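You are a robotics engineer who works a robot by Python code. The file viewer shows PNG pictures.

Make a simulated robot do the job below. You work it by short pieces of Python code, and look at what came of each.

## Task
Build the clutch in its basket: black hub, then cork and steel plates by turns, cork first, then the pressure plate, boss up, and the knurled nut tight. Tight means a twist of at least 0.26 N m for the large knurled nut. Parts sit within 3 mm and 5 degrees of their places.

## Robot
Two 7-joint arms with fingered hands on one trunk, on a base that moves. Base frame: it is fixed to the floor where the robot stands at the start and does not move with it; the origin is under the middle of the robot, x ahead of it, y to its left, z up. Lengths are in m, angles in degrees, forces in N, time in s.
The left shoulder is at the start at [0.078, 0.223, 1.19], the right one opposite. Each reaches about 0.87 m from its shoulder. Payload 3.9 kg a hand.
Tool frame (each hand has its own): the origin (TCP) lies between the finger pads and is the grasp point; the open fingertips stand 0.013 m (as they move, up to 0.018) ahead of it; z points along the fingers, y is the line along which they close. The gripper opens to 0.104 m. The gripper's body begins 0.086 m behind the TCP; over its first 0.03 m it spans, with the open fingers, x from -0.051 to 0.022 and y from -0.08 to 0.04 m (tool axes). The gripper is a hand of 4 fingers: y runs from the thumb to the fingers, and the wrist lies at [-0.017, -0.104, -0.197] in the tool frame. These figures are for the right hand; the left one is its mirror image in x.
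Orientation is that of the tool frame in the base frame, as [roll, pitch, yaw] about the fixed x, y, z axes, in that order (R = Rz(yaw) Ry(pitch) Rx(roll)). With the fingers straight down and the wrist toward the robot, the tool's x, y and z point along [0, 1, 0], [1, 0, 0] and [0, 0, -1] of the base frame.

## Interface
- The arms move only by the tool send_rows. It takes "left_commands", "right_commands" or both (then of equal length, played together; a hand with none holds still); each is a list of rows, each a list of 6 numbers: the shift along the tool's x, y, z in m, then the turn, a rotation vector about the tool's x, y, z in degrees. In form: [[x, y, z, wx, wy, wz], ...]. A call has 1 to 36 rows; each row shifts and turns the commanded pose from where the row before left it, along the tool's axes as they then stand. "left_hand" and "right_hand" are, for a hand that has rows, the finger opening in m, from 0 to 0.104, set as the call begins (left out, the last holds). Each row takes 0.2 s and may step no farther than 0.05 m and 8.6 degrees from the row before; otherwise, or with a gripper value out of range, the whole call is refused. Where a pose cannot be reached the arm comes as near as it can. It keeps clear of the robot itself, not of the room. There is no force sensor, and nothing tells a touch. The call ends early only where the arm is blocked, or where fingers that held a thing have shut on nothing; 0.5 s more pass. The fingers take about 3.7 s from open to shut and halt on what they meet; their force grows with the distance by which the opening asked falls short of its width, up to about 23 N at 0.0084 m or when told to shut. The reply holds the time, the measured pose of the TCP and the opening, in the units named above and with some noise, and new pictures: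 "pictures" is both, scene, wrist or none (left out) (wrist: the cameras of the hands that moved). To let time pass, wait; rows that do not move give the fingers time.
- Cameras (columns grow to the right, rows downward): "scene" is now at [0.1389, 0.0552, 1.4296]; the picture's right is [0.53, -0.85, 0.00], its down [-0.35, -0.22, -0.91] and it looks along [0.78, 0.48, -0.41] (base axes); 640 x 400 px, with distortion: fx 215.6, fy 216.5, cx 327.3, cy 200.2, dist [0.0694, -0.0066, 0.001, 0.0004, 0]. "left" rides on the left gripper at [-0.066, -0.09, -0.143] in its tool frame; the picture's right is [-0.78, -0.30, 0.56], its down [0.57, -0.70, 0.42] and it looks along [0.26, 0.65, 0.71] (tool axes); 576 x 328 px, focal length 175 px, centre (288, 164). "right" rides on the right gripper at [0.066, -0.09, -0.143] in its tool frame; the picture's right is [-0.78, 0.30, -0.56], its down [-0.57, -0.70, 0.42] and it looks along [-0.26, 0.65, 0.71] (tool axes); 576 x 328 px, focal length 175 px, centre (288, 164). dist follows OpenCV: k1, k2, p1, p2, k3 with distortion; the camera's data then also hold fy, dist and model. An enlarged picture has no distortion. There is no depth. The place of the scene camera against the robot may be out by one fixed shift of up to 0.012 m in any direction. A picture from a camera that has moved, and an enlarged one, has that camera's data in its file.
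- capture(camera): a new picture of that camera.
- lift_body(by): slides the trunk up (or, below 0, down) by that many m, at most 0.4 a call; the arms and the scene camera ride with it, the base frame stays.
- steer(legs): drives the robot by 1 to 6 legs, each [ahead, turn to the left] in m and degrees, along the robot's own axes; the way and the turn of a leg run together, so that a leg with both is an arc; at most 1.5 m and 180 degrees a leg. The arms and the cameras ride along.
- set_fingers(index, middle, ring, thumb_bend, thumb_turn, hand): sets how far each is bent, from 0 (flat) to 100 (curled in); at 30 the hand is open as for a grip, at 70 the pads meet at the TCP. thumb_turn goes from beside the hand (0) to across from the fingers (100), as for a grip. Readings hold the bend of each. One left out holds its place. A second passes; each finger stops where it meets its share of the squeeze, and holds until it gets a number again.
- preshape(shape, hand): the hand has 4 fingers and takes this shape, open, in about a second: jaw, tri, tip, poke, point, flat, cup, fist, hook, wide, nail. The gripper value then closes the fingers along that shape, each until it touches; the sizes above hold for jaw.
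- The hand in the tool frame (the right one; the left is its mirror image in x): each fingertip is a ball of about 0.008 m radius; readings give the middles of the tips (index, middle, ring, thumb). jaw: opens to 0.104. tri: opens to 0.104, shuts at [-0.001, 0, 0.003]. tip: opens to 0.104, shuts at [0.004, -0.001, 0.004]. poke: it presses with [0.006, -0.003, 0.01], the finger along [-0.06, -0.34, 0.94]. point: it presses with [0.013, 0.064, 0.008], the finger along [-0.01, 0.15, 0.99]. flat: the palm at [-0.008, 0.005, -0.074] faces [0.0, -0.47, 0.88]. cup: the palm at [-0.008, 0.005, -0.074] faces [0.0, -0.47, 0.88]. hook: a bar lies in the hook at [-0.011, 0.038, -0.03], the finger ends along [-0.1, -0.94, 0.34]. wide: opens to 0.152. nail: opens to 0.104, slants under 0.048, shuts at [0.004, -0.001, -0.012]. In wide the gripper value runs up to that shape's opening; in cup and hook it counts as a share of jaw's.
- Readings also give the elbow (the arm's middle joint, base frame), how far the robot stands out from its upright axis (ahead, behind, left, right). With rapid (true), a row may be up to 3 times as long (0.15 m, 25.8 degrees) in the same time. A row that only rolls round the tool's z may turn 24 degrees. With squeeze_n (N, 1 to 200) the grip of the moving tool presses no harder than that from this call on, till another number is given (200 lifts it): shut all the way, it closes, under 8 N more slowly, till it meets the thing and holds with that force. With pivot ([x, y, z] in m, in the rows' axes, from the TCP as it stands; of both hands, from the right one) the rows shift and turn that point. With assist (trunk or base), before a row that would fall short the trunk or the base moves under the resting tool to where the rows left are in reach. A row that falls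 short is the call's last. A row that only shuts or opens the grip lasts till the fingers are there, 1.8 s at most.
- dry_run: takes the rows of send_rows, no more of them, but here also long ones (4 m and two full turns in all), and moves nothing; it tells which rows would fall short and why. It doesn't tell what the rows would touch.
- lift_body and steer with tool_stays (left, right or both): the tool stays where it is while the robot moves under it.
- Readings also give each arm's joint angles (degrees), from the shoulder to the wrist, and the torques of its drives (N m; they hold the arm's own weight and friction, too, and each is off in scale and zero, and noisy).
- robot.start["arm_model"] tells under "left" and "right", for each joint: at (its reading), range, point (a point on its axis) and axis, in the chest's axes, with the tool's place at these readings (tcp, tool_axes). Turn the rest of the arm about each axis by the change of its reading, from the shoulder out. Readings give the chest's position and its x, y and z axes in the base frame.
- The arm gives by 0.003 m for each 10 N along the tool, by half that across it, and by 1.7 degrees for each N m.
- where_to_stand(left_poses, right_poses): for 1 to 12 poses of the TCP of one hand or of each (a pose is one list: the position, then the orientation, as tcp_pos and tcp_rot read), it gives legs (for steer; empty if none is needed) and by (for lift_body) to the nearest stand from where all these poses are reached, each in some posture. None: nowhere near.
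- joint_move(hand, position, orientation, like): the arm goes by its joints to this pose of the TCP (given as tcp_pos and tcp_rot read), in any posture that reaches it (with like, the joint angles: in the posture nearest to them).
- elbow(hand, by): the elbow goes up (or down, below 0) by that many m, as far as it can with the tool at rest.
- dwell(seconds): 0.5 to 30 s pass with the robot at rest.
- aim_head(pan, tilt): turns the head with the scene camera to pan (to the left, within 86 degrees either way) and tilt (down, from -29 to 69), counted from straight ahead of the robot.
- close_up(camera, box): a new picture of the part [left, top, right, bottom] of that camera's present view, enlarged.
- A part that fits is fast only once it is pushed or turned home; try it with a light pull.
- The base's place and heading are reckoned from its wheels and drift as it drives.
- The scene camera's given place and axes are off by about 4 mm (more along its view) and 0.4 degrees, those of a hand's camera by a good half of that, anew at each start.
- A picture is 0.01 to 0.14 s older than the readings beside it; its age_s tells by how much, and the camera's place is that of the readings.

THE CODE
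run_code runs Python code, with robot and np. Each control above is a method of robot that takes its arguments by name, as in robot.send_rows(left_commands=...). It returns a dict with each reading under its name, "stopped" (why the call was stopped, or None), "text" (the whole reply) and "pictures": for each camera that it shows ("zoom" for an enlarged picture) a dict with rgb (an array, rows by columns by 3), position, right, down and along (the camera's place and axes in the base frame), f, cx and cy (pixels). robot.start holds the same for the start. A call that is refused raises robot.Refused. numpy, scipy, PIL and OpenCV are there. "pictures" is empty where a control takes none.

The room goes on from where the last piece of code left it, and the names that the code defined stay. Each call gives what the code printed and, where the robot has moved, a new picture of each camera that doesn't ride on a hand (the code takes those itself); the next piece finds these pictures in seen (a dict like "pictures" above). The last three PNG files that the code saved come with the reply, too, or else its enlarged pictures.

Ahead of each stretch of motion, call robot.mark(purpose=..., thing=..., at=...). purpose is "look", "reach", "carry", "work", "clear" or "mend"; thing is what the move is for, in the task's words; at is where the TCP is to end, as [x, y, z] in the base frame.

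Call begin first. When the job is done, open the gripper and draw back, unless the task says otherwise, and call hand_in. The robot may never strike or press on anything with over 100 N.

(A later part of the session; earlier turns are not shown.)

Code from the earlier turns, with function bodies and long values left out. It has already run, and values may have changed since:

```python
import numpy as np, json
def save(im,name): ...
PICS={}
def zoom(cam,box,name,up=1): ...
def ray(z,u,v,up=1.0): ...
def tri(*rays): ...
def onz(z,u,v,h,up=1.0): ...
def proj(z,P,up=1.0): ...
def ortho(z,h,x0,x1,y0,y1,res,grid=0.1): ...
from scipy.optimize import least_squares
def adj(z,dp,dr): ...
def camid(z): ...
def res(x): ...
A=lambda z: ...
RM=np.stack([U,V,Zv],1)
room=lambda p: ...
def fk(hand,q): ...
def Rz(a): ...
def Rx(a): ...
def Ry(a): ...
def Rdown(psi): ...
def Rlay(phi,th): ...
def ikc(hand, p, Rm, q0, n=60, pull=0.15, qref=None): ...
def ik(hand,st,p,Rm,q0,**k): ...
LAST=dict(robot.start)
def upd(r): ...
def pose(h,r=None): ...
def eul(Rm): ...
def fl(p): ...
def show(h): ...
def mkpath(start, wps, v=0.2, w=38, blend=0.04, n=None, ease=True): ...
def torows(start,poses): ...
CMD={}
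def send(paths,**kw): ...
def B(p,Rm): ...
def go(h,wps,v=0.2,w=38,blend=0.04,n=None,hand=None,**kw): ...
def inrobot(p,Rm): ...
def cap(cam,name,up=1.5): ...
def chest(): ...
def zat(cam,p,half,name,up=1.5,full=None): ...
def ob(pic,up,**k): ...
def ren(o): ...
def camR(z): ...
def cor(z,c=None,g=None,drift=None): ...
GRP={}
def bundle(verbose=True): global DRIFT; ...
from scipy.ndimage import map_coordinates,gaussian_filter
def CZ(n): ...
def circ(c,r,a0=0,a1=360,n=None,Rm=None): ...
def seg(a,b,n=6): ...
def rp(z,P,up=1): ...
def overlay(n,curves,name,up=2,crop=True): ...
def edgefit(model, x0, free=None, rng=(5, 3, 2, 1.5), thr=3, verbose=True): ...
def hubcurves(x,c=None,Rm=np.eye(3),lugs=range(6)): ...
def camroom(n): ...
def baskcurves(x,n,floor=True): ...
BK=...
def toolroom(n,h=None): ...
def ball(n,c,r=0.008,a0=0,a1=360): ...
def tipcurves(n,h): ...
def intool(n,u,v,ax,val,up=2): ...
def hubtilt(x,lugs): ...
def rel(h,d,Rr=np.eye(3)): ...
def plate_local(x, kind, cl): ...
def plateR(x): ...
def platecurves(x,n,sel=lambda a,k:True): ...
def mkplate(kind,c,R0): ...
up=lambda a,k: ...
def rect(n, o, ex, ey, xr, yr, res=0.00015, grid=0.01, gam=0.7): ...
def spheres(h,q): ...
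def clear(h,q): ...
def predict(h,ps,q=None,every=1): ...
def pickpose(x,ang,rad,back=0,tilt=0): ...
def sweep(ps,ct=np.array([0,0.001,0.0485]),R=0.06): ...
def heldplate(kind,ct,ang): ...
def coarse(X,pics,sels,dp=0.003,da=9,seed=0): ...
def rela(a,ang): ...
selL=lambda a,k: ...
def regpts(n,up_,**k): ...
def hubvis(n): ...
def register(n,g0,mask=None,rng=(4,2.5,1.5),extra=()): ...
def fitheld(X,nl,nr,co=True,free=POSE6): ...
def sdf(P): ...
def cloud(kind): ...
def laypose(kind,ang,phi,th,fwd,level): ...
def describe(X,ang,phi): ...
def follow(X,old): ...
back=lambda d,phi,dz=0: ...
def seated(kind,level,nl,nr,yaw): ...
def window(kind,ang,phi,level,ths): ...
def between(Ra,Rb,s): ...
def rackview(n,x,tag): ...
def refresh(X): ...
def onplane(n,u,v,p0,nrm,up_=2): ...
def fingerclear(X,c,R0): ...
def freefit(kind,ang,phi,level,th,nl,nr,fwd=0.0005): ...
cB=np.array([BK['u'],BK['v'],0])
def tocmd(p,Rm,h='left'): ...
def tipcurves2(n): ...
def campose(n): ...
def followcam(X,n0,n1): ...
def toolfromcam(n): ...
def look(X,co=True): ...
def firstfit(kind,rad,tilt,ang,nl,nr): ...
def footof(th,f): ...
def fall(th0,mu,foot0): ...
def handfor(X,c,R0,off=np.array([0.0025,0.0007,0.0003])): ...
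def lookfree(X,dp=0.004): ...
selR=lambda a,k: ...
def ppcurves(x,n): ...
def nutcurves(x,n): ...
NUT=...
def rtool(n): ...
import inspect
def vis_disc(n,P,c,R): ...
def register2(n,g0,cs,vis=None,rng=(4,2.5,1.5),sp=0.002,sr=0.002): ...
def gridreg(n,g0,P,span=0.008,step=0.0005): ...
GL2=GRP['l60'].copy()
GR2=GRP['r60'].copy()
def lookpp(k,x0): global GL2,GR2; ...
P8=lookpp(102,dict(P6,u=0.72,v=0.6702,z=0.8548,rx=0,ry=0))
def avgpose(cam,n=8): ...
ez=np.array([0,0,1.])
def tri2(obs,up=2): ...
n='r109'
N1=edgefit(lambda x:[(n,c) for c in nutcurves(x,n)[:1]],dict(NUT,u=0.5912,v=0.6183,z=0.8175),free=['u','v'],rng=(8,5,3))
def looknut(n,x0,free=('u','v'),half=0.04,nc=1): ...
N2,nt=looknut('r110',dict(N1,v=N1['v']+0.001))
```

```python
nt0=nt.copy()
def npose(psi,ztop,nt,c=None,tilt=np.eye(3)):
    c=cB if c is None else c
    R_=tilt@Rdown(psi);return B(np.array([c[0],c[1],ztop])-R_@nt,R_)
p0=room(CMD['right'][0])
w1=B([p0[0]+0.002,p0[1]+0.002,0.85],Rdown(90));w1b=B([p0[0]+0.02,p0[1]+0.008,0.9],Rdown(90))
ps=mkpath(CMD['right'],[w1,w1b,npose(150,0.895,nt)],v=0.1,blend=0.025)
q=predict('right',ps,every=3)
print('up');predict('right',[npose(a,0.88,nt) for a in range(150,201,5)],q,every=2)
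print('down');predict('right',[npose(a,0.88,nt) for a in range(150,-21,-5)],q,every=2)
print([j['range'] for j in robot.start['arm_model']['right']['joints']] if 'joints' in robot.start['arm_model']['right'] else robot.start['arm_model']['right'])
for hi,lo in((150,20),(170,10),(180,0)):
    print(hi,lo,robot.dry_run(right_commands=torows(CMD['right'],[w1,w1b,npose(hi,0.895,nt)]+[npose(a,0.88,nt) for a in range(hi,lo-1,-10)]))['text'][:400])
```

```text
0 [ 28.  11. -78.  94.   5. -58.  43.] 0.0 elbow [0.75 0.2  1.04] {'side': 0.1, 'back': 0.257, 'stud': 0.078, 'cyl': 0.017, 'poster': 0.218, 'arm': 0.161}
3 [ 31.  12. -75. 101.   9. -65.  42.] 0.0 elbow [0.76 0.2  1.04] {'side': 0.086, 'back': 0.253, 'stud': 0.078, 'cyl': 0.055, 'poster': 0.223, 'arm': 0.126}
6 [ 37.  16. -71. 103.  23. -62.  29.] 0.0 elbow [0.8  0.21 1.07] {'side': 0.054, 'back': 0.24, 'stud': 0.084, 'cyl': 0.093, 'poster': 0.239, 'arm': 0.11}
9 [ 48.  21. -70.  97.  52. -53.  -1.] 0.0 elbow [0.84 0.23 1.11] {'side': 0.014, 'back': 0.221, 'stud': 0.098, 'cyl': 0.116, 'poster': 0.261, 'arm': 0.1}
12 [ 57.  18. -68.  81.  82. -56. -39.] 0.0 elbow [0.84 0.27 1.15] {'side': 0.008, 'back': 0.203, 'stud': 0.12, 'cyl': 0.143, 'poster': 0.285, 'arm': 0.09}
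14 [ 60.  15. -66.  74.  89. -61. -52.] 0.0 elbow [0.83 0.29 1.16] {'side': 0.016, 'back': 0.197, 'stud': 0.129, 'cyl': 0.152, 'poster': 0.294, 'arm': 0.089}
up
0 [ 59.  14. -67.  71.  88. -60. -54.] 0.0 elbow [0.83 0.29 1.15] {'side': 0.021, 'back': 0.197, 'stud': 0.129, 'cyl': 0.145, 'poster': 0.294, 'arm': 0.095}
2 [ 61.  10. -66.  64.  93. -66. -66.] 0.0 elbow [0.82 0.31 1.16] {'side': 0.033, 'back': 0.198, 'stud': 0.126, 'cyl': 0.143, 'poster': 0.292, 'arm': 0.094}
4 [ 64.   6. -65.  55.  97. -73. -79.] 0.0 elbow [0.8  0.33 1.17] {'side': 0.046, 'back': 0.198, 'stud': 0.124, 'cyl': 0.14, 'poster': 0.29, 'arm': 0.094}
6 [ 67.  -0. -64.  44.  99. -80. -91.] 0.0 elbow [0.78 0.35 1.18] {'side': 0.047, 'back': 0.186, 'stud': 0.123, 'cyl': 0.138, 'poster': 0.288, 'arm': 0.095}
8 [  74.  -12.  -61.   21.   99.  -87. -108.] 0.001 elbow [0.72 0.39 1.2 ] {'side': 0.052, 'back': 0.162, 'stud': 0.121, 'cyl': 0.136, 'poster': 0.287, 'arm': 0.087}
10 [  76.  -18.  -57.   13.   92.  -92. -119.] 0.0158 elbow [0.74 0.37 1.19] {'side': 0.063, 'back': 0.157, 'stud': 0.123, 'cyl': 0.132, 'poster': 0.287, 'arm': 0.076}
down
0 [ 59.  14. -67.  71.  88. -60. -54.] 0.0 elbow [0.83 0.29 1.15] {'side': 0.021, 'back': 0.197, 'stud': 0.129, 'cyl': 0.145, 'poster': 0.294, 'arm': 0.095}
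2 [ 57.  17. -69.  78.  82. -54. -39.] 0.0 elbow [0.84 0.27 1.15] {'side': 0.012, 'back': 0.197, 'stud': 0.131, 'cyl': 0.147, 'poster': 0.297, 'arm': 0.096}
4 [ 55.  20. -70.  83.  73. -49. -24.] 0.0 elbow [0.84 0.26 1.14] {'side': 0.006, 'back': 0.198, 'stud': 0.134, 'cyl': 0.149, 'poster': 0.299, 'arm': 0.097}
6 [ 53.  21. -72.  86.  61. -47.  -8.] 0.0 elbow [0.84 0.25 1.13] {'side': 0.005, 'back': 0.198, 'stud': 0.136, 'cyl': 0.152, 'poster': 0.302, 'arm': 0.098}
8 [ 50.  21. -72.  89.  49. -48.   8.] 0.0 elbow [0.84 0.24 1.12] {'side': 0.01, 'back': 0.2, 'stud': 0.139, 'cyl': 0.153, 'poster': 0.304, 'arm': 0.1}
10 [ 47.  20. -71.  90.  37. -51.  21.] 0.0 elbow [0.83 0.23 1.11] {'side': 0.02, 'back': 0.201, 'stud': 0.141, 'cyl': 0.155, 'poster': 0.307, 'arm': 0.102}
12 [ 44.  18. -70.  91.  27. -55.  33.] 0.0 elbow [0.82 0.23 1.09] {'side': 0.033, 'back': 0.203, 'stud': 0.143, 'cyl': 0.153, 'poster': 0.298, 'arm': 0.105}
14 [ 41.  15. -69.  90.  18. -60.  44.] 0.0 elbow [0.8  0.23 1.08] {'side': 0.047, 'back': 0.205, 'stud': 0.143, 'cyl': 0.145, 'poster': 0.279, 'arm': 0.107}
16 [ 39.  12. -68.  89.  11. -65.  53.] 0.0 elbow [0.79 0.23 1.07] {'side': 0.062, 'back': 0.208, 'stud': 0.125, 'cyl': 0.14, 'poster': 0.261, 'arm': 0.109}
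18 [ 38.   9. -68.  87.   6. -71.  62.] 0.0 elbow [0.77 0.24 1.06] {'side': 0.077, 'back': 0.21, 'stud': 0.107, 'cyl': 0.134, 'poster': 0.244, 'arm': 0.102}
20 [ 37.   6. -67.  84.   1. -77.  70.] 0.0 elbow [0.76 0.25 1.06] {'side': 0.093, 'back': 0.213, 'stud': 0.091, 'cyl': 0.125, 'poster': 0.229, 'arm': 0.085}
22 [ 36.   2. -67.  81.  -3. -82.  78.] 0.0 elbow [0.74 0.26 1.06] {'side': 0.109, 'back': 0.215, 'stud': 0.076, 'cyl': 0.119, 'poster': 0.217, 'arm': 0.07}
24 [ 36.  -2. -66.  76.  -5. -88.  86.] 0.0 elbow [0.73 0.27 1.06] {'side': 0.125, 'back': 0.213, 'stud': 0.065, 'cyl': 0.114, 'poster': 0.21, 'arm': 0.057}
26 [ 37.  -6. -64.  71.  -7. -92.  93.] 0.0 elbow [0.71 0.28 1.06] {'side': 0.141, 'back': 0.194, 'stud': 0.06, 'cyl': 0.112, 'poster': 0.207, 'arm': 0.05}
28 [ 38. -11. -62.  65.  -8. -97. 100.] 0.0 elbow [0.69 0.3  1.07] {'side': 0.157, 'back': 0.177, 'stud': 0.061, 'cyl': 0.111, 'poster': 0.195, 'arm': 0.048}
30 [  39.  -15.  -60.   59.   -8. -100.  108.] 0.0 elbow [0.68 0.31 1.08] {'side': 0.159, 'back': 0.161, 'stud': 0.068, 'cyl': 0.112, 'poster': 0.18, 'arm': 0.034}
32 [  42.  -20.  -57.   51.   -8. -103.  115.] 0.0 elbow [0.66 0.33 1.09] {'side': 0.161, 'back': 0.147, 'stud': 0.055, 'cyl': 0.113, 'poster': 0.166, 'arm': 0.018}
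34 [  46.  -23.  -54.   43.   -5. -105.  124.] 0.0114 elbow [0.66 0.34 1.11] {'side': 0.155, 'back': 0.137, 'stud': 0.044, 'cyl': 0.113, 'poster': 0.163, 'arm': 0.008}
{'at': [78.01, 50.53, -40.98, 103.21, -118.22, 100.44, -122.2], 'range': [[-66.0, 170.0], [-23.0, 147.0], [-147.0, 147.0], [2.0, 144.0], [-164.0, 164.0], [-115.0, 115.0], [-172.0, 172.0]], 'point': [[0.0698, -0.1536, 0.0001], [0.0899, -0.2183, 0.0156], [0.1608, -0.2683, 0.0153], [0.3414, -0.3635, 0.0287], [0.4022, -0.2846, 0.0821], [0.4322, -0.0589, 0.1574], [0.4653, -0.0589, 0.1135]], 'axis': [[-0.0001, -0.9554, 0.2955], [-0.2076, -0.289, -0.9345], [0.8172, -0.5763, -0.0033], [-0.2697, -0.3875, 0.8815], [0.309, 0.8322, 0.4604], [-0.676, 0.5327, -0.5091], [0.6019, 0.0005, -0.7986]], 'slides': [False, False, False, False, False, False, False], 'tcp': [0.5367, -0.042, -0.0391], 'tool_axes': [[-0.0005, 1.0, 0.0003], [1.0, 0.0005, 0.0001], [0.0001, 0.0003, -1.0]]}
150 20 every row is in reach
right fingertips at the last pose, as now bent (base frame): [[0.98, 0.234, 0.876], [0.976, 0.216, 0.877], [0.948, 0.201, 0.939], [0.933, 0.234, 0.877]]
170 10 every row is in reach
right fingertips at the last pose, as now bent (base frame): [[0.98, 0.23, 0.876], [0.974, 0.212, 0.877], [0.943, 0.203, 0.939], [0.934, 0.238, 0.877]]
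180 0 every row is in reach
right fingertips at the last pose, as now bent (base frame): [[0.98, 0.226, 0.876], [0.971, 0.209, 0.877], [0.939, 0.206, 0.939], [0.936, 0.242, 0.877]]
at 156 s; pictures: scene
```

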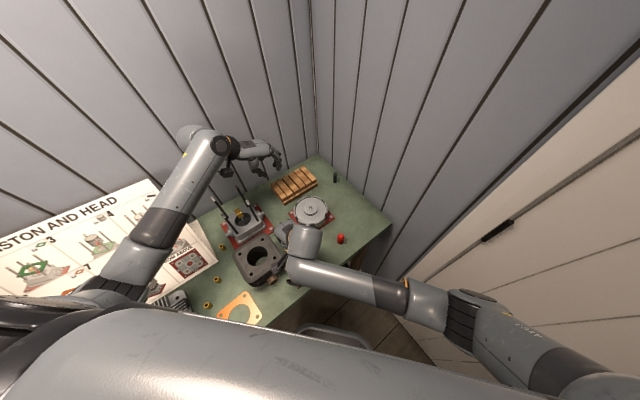

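```python
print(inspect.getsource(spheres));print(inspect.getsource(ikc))
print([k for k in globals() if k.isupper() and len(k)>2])
z=zoom('scene',[380,180,600,400],'s110',1.5)
```

```text
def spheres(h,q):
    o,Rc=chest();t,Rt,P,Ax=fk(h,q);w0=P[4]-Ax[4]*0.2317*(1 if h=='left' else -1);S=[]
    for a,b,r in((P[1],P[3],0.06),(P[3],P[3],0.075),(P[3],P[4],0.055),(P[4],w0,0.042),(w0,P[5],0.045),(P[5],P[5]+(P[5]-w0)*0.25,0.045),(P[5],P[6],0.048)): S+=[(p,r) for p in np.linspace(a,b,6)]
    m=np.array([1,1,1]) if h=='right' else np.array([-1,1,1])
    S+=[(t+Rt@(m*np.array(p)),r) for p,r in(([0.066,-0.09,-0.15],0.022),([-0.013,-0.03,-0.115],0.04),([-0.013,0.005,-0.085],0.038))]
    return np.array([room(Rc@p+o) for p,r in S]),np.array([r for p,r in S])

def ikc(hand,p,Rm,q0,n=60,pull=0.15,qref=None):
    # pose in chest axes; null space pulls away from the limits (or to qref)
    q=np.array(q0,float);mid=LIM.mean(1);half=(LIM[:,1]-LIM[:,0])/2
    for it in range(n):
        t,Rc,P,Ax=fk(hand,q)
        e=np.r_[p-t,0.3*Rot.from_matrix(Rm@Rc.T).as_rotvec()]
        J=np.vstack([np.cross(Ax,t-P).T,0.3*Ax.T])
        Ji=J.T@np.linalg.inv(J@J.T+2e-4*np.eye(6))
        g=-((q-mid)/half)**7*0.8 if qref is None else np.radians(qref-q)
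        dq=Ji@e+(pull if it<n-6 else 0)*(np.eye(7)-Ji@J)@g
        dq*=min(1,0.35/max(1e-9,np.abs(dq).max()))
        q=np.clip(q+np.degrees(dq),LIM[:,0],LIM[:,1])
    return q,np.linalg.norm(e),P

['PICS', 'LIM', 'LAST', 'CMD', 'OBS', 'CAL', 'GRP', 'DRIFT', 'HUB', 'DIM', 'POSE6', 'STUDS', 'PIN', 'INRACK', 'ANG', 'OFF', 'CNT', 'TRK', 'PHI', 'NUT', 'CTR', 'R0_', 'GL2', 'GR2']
at 156 s; pictures: s110.png
```

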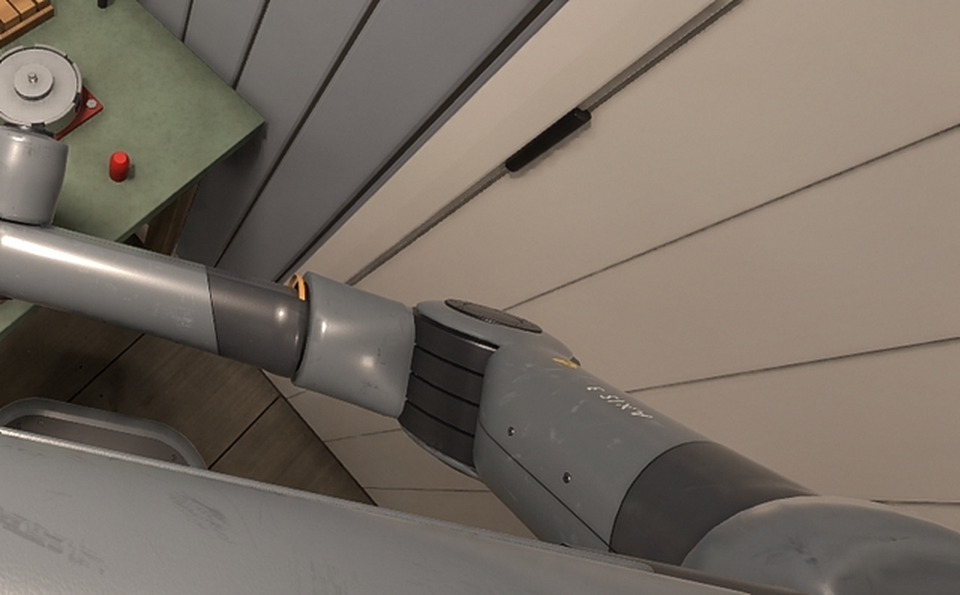

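```python
PICS['s110']['cam']='scene'
for p in [(262,370),(325,443),(370,502),(398,540),(170,262)]: print('floor',p,onplane('s110',*p,np.zeros(3),ez,1.5))
for u_ in(0.93,0.97):
    for p in [(510,167),(585,114),(300,262),(560,3),(350,280),(700,25)]: print('door',u_,p,onplane('s110',*p,np.array([u_,0,0]),np.array([1.,0,0]),1.5))
print('table corner',onplane('s110',266,125,np.array([0,0,0.798]),ez,1.5))
E=room(LAST['right_elbow']);o=camroom('s110');d=(E-o)/np.linalg.norm(E-o);print(E,rp(CZ('s110'),E[None],1.5))
for p in [(415,303),(495,303),(545,325),(580,362),(405,440),(470,478)]:
    X=onplane('s110',*p,E,d,1.5);print(p,X-E,np.linalg.norm(X-E))
zoom('scene',[470,200,540,260],'s111',1.5);
```

```text
floor (262, 370) [0.9441 0.2339 0.    ]
floor (325, 443) [0.9426 0.063  0.    ]
floor (370, 502) [ 0.9324 -0.0541  0.    ]
floor (398, 540) [ 0.9249 -0.123   0.    ]
floor (170, 262) [0.9491 0.5269 0.    ]
door 0.93 (510, 167) [0.93   0.2651 1.004 ]
door 0.93 (585, 114) [0.93   0.2638 1.0957]
door 0.93 (300, 262) [0.93   0.328  0.5689]
door 0.93 (560, 3) [0.93   0.3253 1.1616]
door 0.93 (350, 280) [0.93   0.2704 0.6412]
door 0.93 (700, 25) [0.93   0.2656 1.1975]
door 0.97 (510, 167) [0.97   0.2598 0.9582]
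door 0.97 (585, 114) [0.97   0.2584 1.0587]
door 0.97 (300, 262) [0.97   0.3287 0.4812]
door 0.97 (560, 3) [0.97   0.3258 1.1309]
door 0.97 (350, 280) [0.97   0.2656 0.5605]
door 0.97 (700, 25) [0.97   0.2603 1.1703]
table corner [0.9256 0.4633 0.798 ]
[0.7476 0.1991 1.0362] [[484.3776 384.799 ]]
(415, 303) [ 0.0133  0.0559 -0.0083] 0.05807307914031957
(495, 303) [0.0419 0.0259 0.015 ] 0.05153576213242051
(545, 325) [0.0479 0.001  0.0249] 0.054044399874204084
(580, 362) [ 0.0421 -0.0223  0.0282] 0.05530351405082209
(405, 440) [-0.054   0.0069 -0.0303] 0.06231723321329681
(470, 478) [-0.0452 -0.0268 -0.0165] 0.05505539828841024
at 156 s; pictures: s111.png
```

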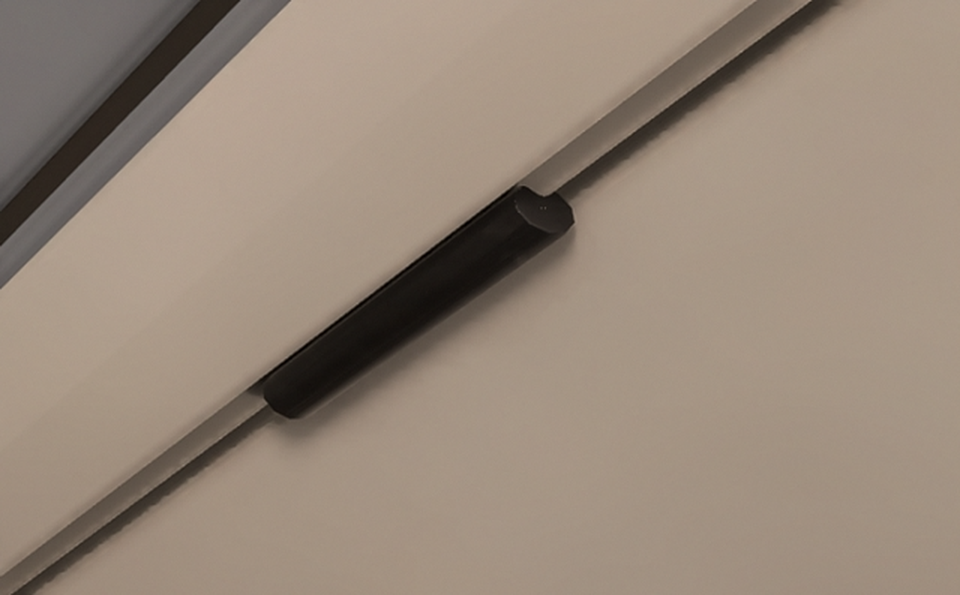

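```python
ps=mkpath(CMD['right'],[w1,w1b,npose(110,0.896,nt)],v=0.1,blend=0.025)
robot.mark(purpose='carry',thing='large knurled nut',at=fl(npose(110,0.884,nt)[0]))
send({'right':ps});show('right');print(LAST['right_fingertips'])
zat('right',[0.72,0.67,0.865],0.07,'r111',1.5);zat('left',[0.72,0.67,0.865],0.07,'l111',1.5)
N3,nt=looknut('r112',dict(N2,u=0.7198,v=0.6702,z=0.897))
```

```text
right err mm(room) [-0.5 -0.3  1.9] deg [ 0.16 -0.15 -0.2 ]
right t 158.8 room [0.7171 0.673  0.8973] base [0.9555 0.2326 0.8973] [179.9, 0.2, 170.3] gap 0.0269 
  q [46.6, 19.4, -65.8, 91.0, 46.4, -53.2, 5.4] elbow [0.83  0.235 1.108] tq [15.56, -0.11, 8.5, 7.14, -0.67, 1.15, -0.04]
[[0.0088, 0.0206, 0.0043], [-0.0111, 0.0191, 0.0031], [-0.03, -0.0038, -0.064], [0.0004, -0.0257, 0.0026]]
{'u': 0.7193, 'v': 0.6714} n 36 med 0.37
tool [0.7174 0.6742 0.8967] nut in tool [-0.0009 -0.0032 -0.0003]
at 159 s; pictures: scene, l111.png, r112.png, o1.png
```

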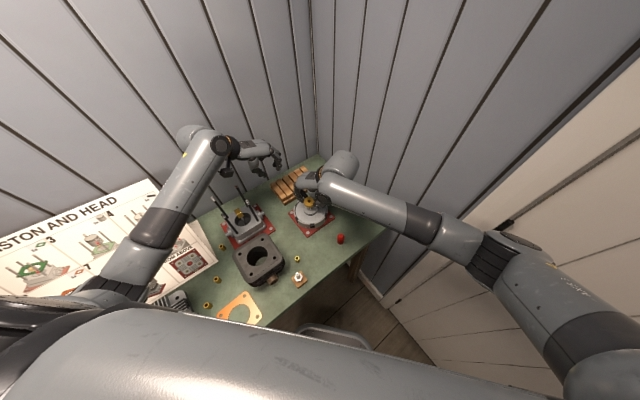

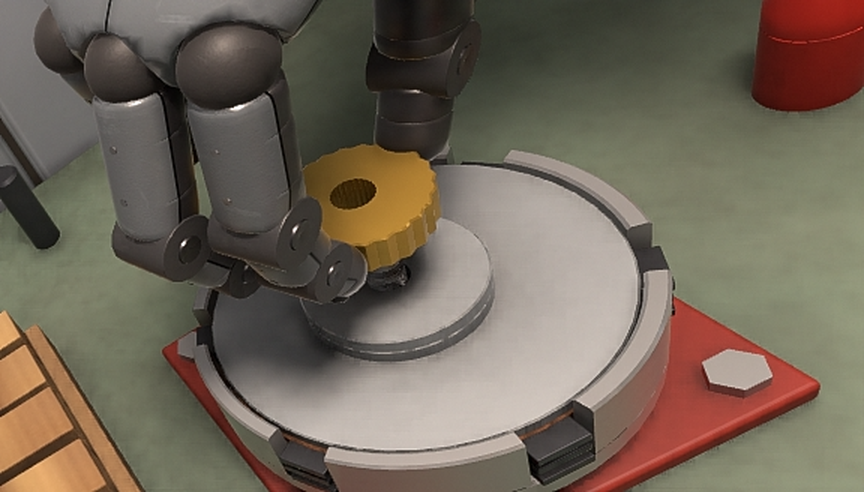

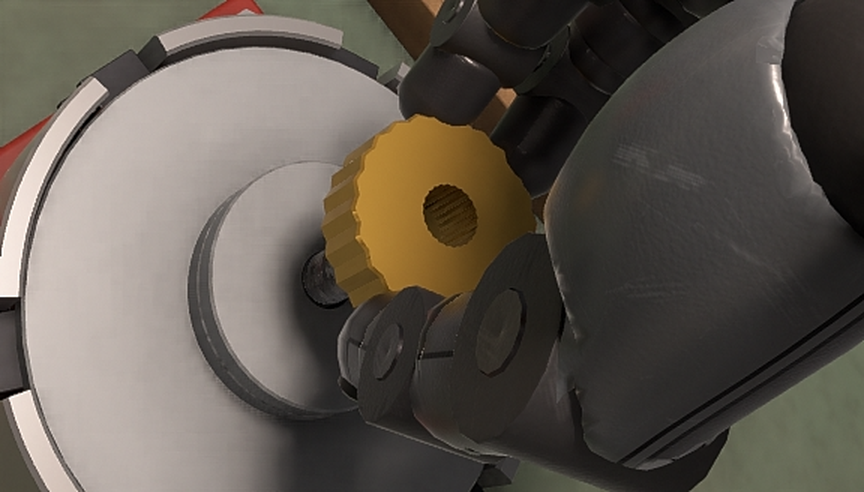

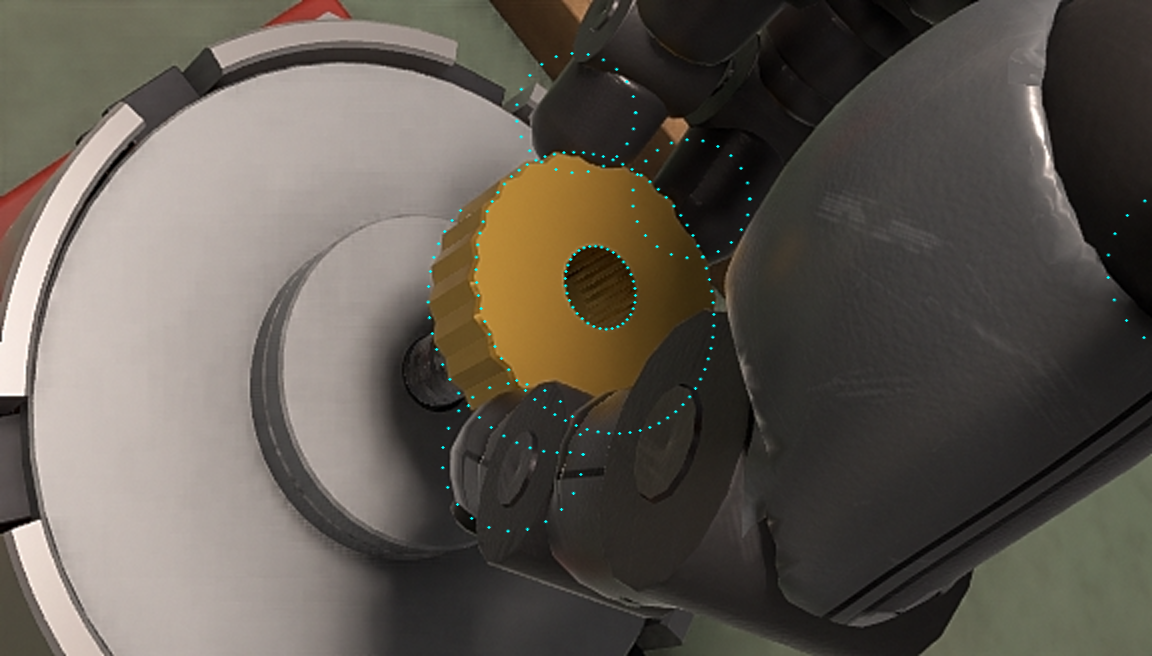

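```python
def fixedcurves(n,P_):
    cs=baskcurves(BK,n,floor=False)[:-1];pc=ppcurves(P_,n);return cs+[pc[1],pc[3]]
# plate pose from the unobstructed left picture
n='l104';PICS[n]['grp']=n;GRP[n]=GL2.copy()
register2(n,GL2,baskcurves(BK,n,floor=False),rng=(3,2,1.5))
P9=edgefit(lambda x:[(n,c) for c in [ppcurves(x,n)[i] for i in(1,2,3)]],dict(P8,rx=0,ry=0),free=['u','v'],rng=(2,1.5))
P9=dict(P8,rx=0,ry=0)
G0={'left':GL2.copy(),'right':np.r_[RM@[0,0.0005,-0.0015],GR2[3:]],'scene':np.zeros(6)}
def regall(k,cams=('left','right','scene'),zc=0.862):
    ns=[]
    for cam in cams:
        n=cam[0]+str(k);zat(cam,[0.72,0.67,zc],0.066,n,1.5);PICS[n]['grp']=n;GRP[n]=G0[cam].copy()
        cs=fixedcurves(n,P9);P=np.concatenate(cs)
        g=gridreg(n,G0[cam],P,span={'left':0.002,'right':0.0035,'scene':0.007}[cam],step=0.0005)
        register2(n,g,cs,rng=(2.5,1.5),sp=0.001);ns.append(n)
        if cam!='right':G0[cam]=GRP[n].copy()
    return ns
ns=regall(113)
N4=edgefit(lambda x:[(n,c) for n in ns for c in nutcurves(x,n)[:1]],dict(N3,z=0.8955),free=['u','v','z'],rng=(8,5,3,2))
N4=edgefit(lambda x:[(n,c) for n in ns for c in nutcurves(x,n)],N4,free=['u','v','z','rx','ry','R'],rng=(3,2.5))
for i,n in enumerate(ns): overlay(n,nutcurves(N4,n)+fixedcurves(n,P9),'o%d'%(i+1))
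```

```text
l104 reg [-0.9  0.2 -2. ] [-0.02  0.   -0.03] n 165 med 0.26
{'u': 0.7195, 'v': 0.6696} n 184 med 0.33
[(np.float64(13.9), np.float64(-0.0005), np.float64(0.0005)), (np.float64(13.8), np.float64(0.0), np.float64(0.0005)), (np.float64(13.3), np.float64(0.0005), np.float64(0.0005))]
l113 reg [ 1.3 -0.8 -5.1] [-0.01 -0.02 -0.04] n 154 med 0.7
[(np.float64(14.2), np.float64(0.0005), np.float64(0.001)), (np.float64(14.1), np.float64(0.0), np.float64(0.0015)), (np.float64(13.7), np.float64(0.0), np.float64(0.001))]
r113 reg [ 0.9 -0.5 -1.1] [-0.    0.14  0.07] n 169 med 0.43
[(np.float64(12.7), np.float64(-0.0), np.float64(-0.0005)), (np.float64(12.4), np.float64(-0.0005), np.float64(-0.001)), (np.float64(12.4), np.float64(-0.0005), np.float64(-0.0005))]
s113 reg [0.2 0.1 0.2] [-0.02  0.02 -0.01] n 119 med 0.36
{'u': 0.7198, 'v': 0.6719, 'z': 0.8944} n 108 med 0.31
{'u': 0.7198, 'v': 0.672, 'z': 0.8944, 'rx': 1.1938, 'ry': -1.8479, 'R': 0.0176} n 309 med 0.53
at 159 s; pictures: o1.png, o2.png, o3.png
```

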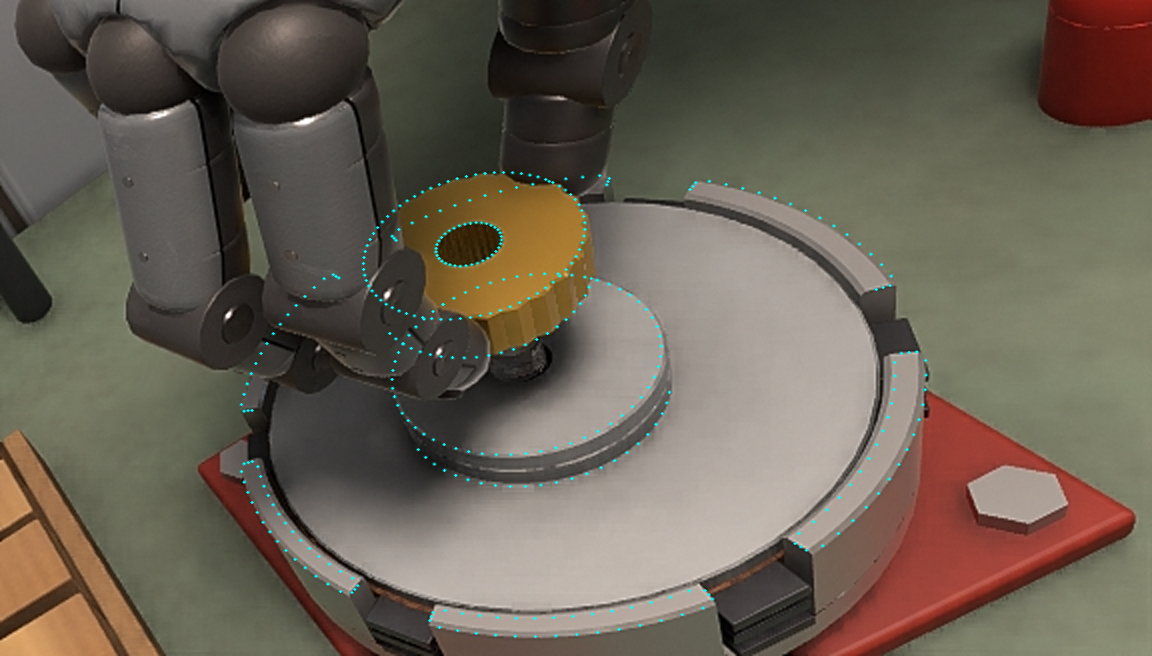

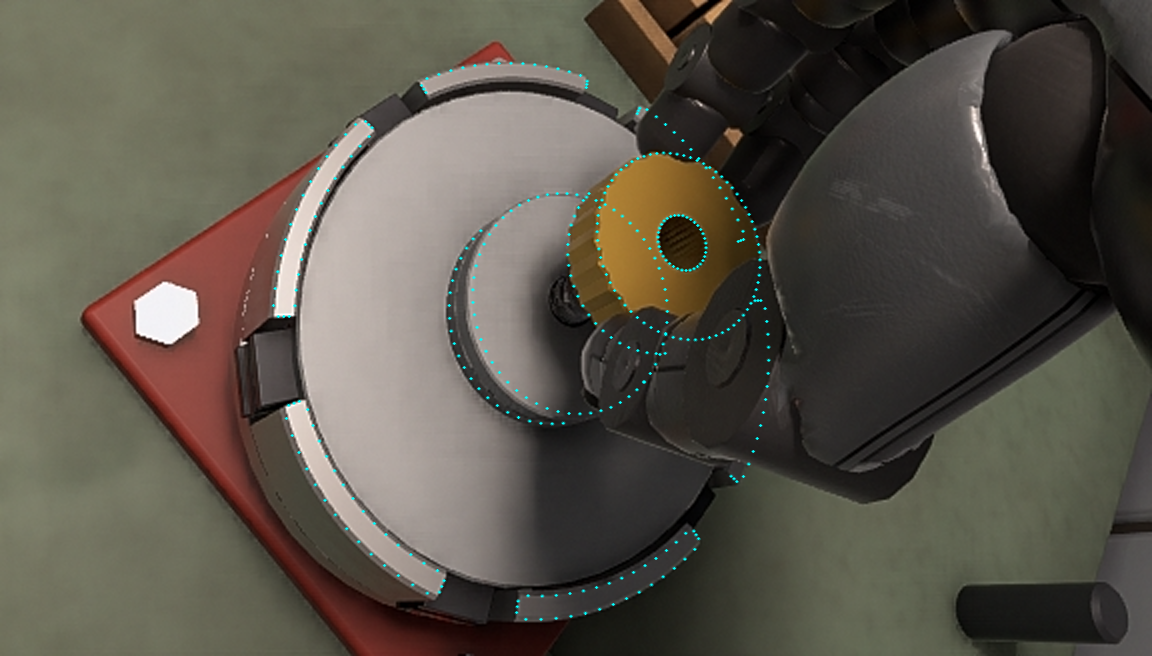

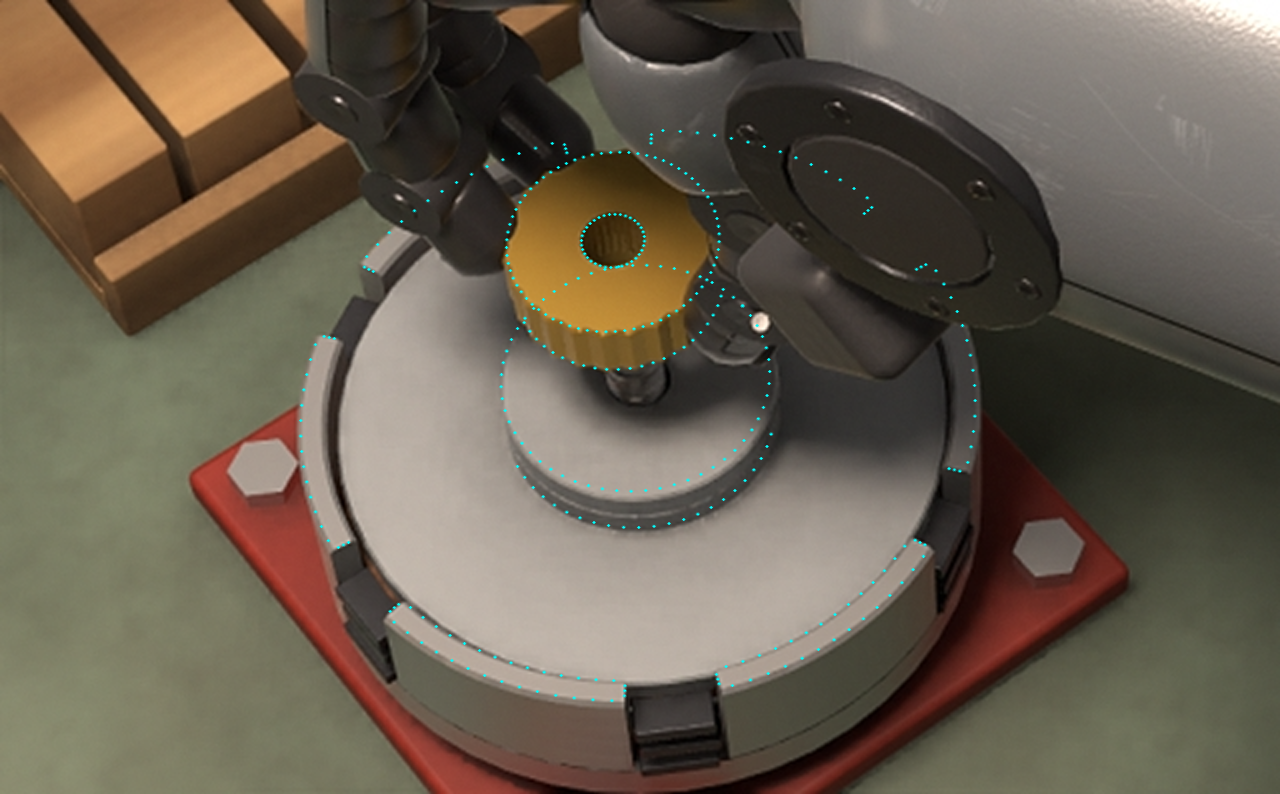

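```python
def handmask(n,P,nut):
    # True where P is not hidden by the nut or the right fingers
    o=camroom(n);pt,Rt=toolroom(None,'right');T=np.array(LAST['right_fingertips']);S=[]
    for i in(0,1):
        for p,q in(([0,0,0],[0,0.025,-0.02]),([0,0.025,-0.02],[0,0.02,-0.08])): S+=[(T[i]+x,0.011) for x in np.linspace(p,q,6)]
    S+=[(T[3]+x,r) for x,r in zip(np.linspace([0,0,0],[0,-0.012,-0.035],6),np.linspace(0.009,0.015,6))]
    S+=[(np.array([0,-0.036,-0.06]),0.021),(np.array([0,-0.03,-0.085]),0.026),(np.array([-0.013,-0.03,-0.115]),0.04),(np.array([-0.013,0.005,-0.085]),0.034)]
    if n[0]!='r': S+=[(np.array([0.066,-0.09,-0.15]),0.018),(np.array([-0.017,-0.104,-0.197]),0.06),(np.array([0.0,-0.06,-0.15]),0.045)]
    d=P-o;L=np.linalg.norm(d,axis=1);d/=L[:,None];ok=np.ones(len(P),bool)
    for c,r in S:
        c=pt+Rt@c;t=d@(c-o);ok&=~((np.linalg.norm(o+d*t[:,None]-c,axis=1)<r)&(t<L+0.002)&(t>0))
    if nut is not None:
        for dz in(0,0.006,0.012): ok&=vis_disc(n,P,np.array([nut['u'],nut['v'],nut['z']-dz]),0.0187)
    return ok
def joint(ns,N0,Pp,freeN=('u','v','z','rx','ry'),freeP=('u','v','z'),rng=(4,3,2,1.5),draw=True):
    IM={n:[gaussian_filter(PICS[n]['rgb'][...,k].astype(float),0.7) for k in range(3)] for n in ns}
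    g0={n:GRP[n].copy() for n in ns};BC={n:baskcurves(BK,n,floor=False)[:-1] for n in ns}
    def un(v):
        N=dict(N0);N.update(zip(freeN,v));P_=dict(Pp);P_.update(zip(freeP,v[len(freeN):]));k=len(freeN)+len(freeP)
        return N,P_,{n:np.r_[v[k+3*i:k+3*i+3],g0[n][3:]] for i,n in enumerate(ns)}
    def cur(N,P_,n): return BC[n]+ppcurves(P_,n)[1:4],nutcurves(N,n)
    v=np.r_[[N0[k] for k in freeN],[Pp[k] for k in freeP],np.concatenate([g0[n][:3] for n in ns])]
    for R_ in rng:
        N,P_,G=un(v);tg={}
        for n in ns:
            a,b=cur(N,P_,n);m=np.r_[handmask(n,np.concatenate(a),N),handmask(n,np.concatenate(b),None)]
            P=np.concatenate(a+b);T=np.concatenate([np.gradient(q,axis=0) for q in a+b])*0.2;zz=cor(PICS[n],None,G[n]);H,W=IM[n][0].shape
            wgt=np.r_[np.ones(sum(map(len,a))),np.ones(len(b[0]))*1.5,np.ones(len(b[1])+len(b[2]))*0.5]
            uv=rp(zz,P);t=rp(zz,P+T)-uv;t/=np.linalg.norm(t,axis=1)[:,None]+1e-9;nn=np.stack([-t[:,1],t[:,0]],1)
            ss=np.arange(-R_-0.5,R_+0.51,0.125);Q=uv[:,None]+ss[None,:,None]*nn[:,None]
            g=np.sqrt(sum(np.gradient(map_coordinates(I,[Q[...,1],Q[...,0]],order=3,mode='nearest'),0.125,axis=1)**2 for I in IM[n])/3)
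            k=g.argmax(1);ok=m&(g.max(1)>3)&(k>0)&(k<len(ss)-1)&(uv[:,0]>2)&(uv[:,0]<W-3)&(uv[:,1]>2)&(uv[:,1]<H-3);tg[n]=(uv+ss[k][:,None]*nn,nn*wgt[:,None],ok)
        def res(v):
            N,P_,G=un(v);out=[]
            for n in ns:
                a,b=cur(N,P_,n);q,nn,ok=tg[n];out+=[((rp(cor(PICS[n],None,G[n]),np.concatenate(a+b))-q)*nn).sum(1)[ok],np.tile((G[n][:3]-g0[n][:3])/0.004,3)]
            return np.concatenate(out)
        s=least_squares(res,v,x_scale='jac',loss='cauchy',f_scale=0.5,max_nfev=12);v=s.x
    N,P_,G=un(v)
    for n in ns: GRP[n]=G[n]
    print('nut',{k:round(float(N[k]),4) for k in freeN},'plate',{k:round(float(P_[k]),4) for k in freeP},{n:(room(G[n][:3])*1000).round(1).tolist() for n in ns},'med',np.median(np.abs(s.fun)).round(2))
    if draw:
        for i,n in enumerate(ns):
            a,b=cur(N,P_,n);overlay(n,[np.concatenate(a+b)[tg[n][2]]],'o%d'%(i+1))
    return N,P_
GRP['l113']=GRP['l104'].copy()
import time;t0=time.time()
N5,P9=joint(ns,N4,dict(P9,u=0.7196,v=0.6696,z=0.855),freeN=('u','v','z','rx','ry','R','h'),freeP=('u','v','z','hb','rb','R'))
print(time.time()-t0)
```

```text
nut {'u': 0.7199, 'v': 0.6719, 'z': 0.8946, 'rx': 1.2305, 'ry': -2.9949, 'R': 0.0176, 'h': 0.0124} plate {'u': 0.72, 'v': 0.6695, 'z': 0.8531, 'hb': 0.0095, 'rb': 0.0235, 'R': 0.053} {'l113': [-1.0, 0.3, -1.9], 'r113': [0.8, -0.6, -1.0], 's113': [0.2, 0.2, 0.1]} med 0.25
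2.21505069732666
at 159 s; pictures: o1.png, o2.png, o3.png
```

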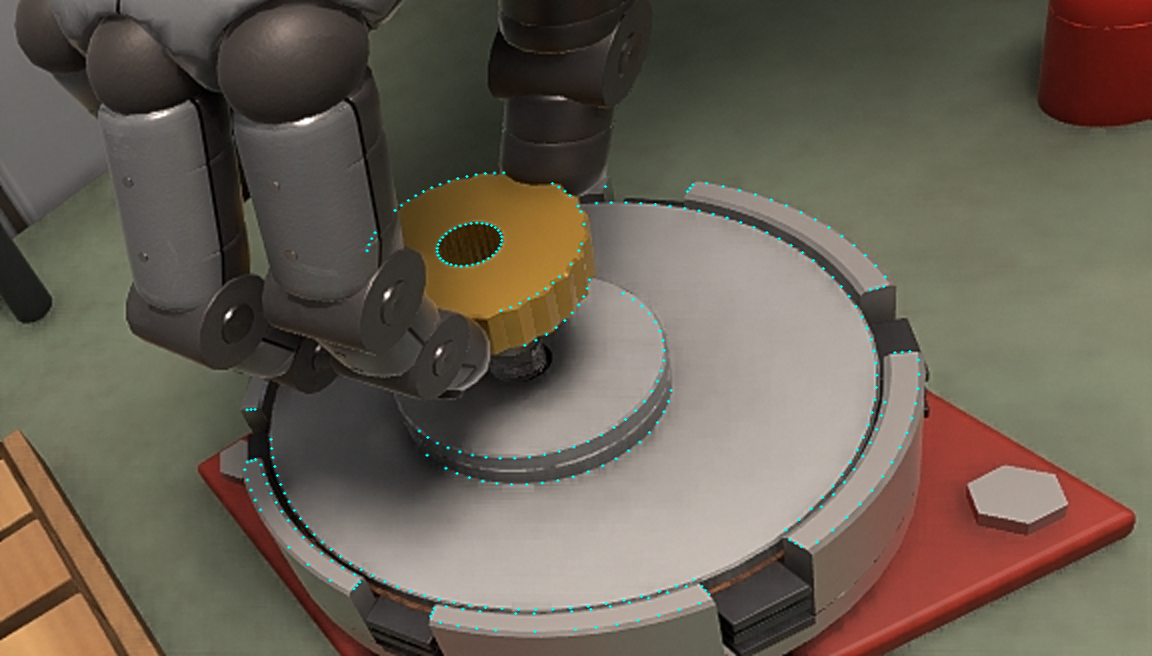

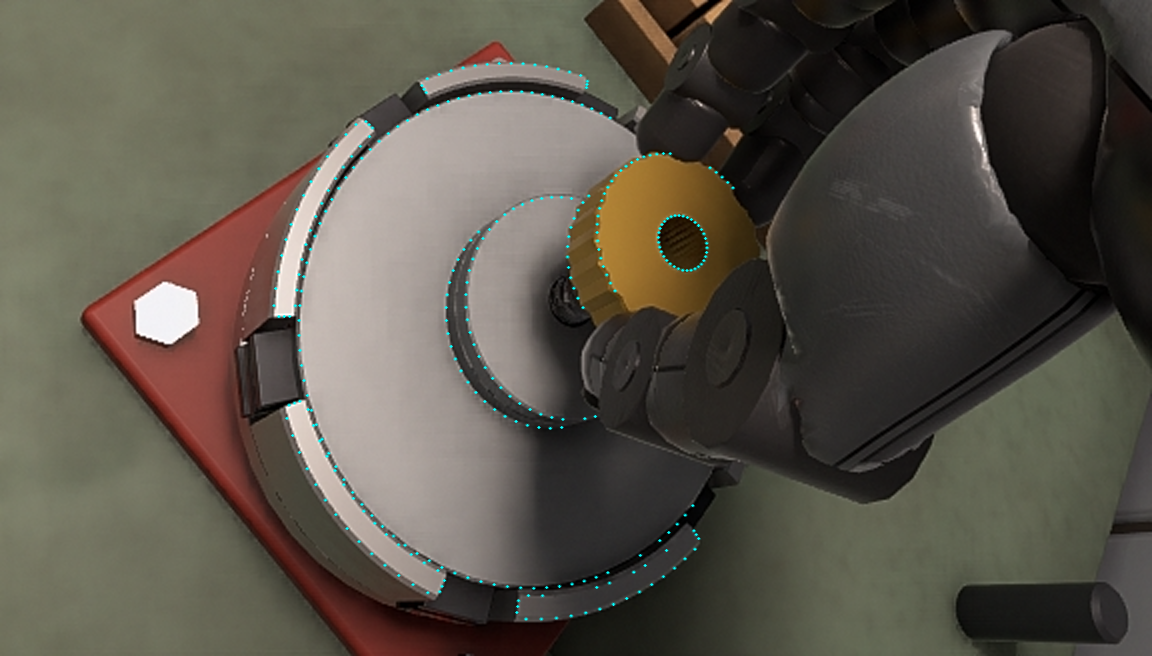

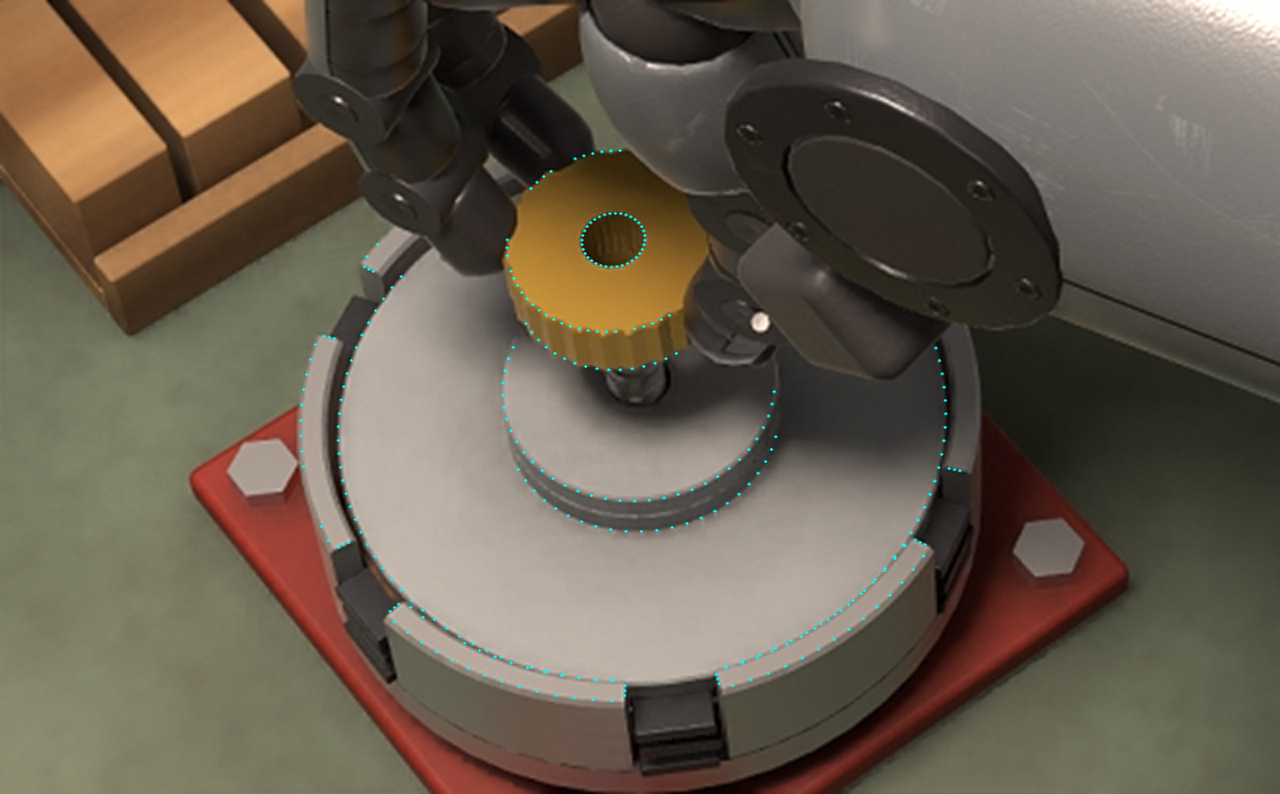

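```python
z=CZ('r105_4');I=z['rgb'].astype(float);c=np.array([0.5912,0.6183,0.8175]);A=np.radians(np.arange(0,360,0.5));rr=np.arange(0.015,0.020,0.00005)
P=np.array([[c+r*np.array([np.cos(a),np.sin(a),0]) for r in rr] for a in A]);uv=rp(z,P.reshape(-1,3)).reshape(len(A),len(rr),2)
v=map_coordinates(gaussian_filter(I[...,0],0.7),[uv[...,1],uv[...,0]],order=1);e=rr[np.gradient(v,axis=1).argmin(1)]
F=np.abs(np.fft.rfft(e-e.mean()));print(F[5:].argmax()+5,np.percentile(e,[3,50,97]),2*F[5:].max()/len(e))
NK=int(F[5:].argmax()+5)
def star(x,z,dr,a0=-180,a1=180,az=0):
    out=[]
    for k in range(2*NK):
        a=x['ph']+k*180/NK
        if a0<=((x['ph0']+(k+0.5)*180/NK-az+180)%360-180)<=a1:
            r0,r1=(x['R']+x['am'],x['R']-x['am'])[::1 if k%2==0 else -1]
            p=(r0+dr)*np.array([np.cos(np.radians(a)),np.sin(np.radians(a)),0]);q=(r1+dr)*np.array([np.cos(np.radians(a+180/NK)),np.sin(np.radians(a+180/NK)),0])
            out.append(np.array([p+(q-p)*s for s in(0.3,0.7)])+[0,0,z])
    return out
for cam in('left','right','scene'):
    n=cam[0]+'114';zat(cam,[0.72,0.672,0.888],0.024,n,1.5);PICS[n]['grp']=cam[0]+'113'
    overlay(n,nutcurves(N5,n),'o'+cam[0])
```

```text
24 [0.017  0.0173 0.0177] 0.00030321422858769104
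at 159 s; pictures: or.png, s114.png, os.png
```

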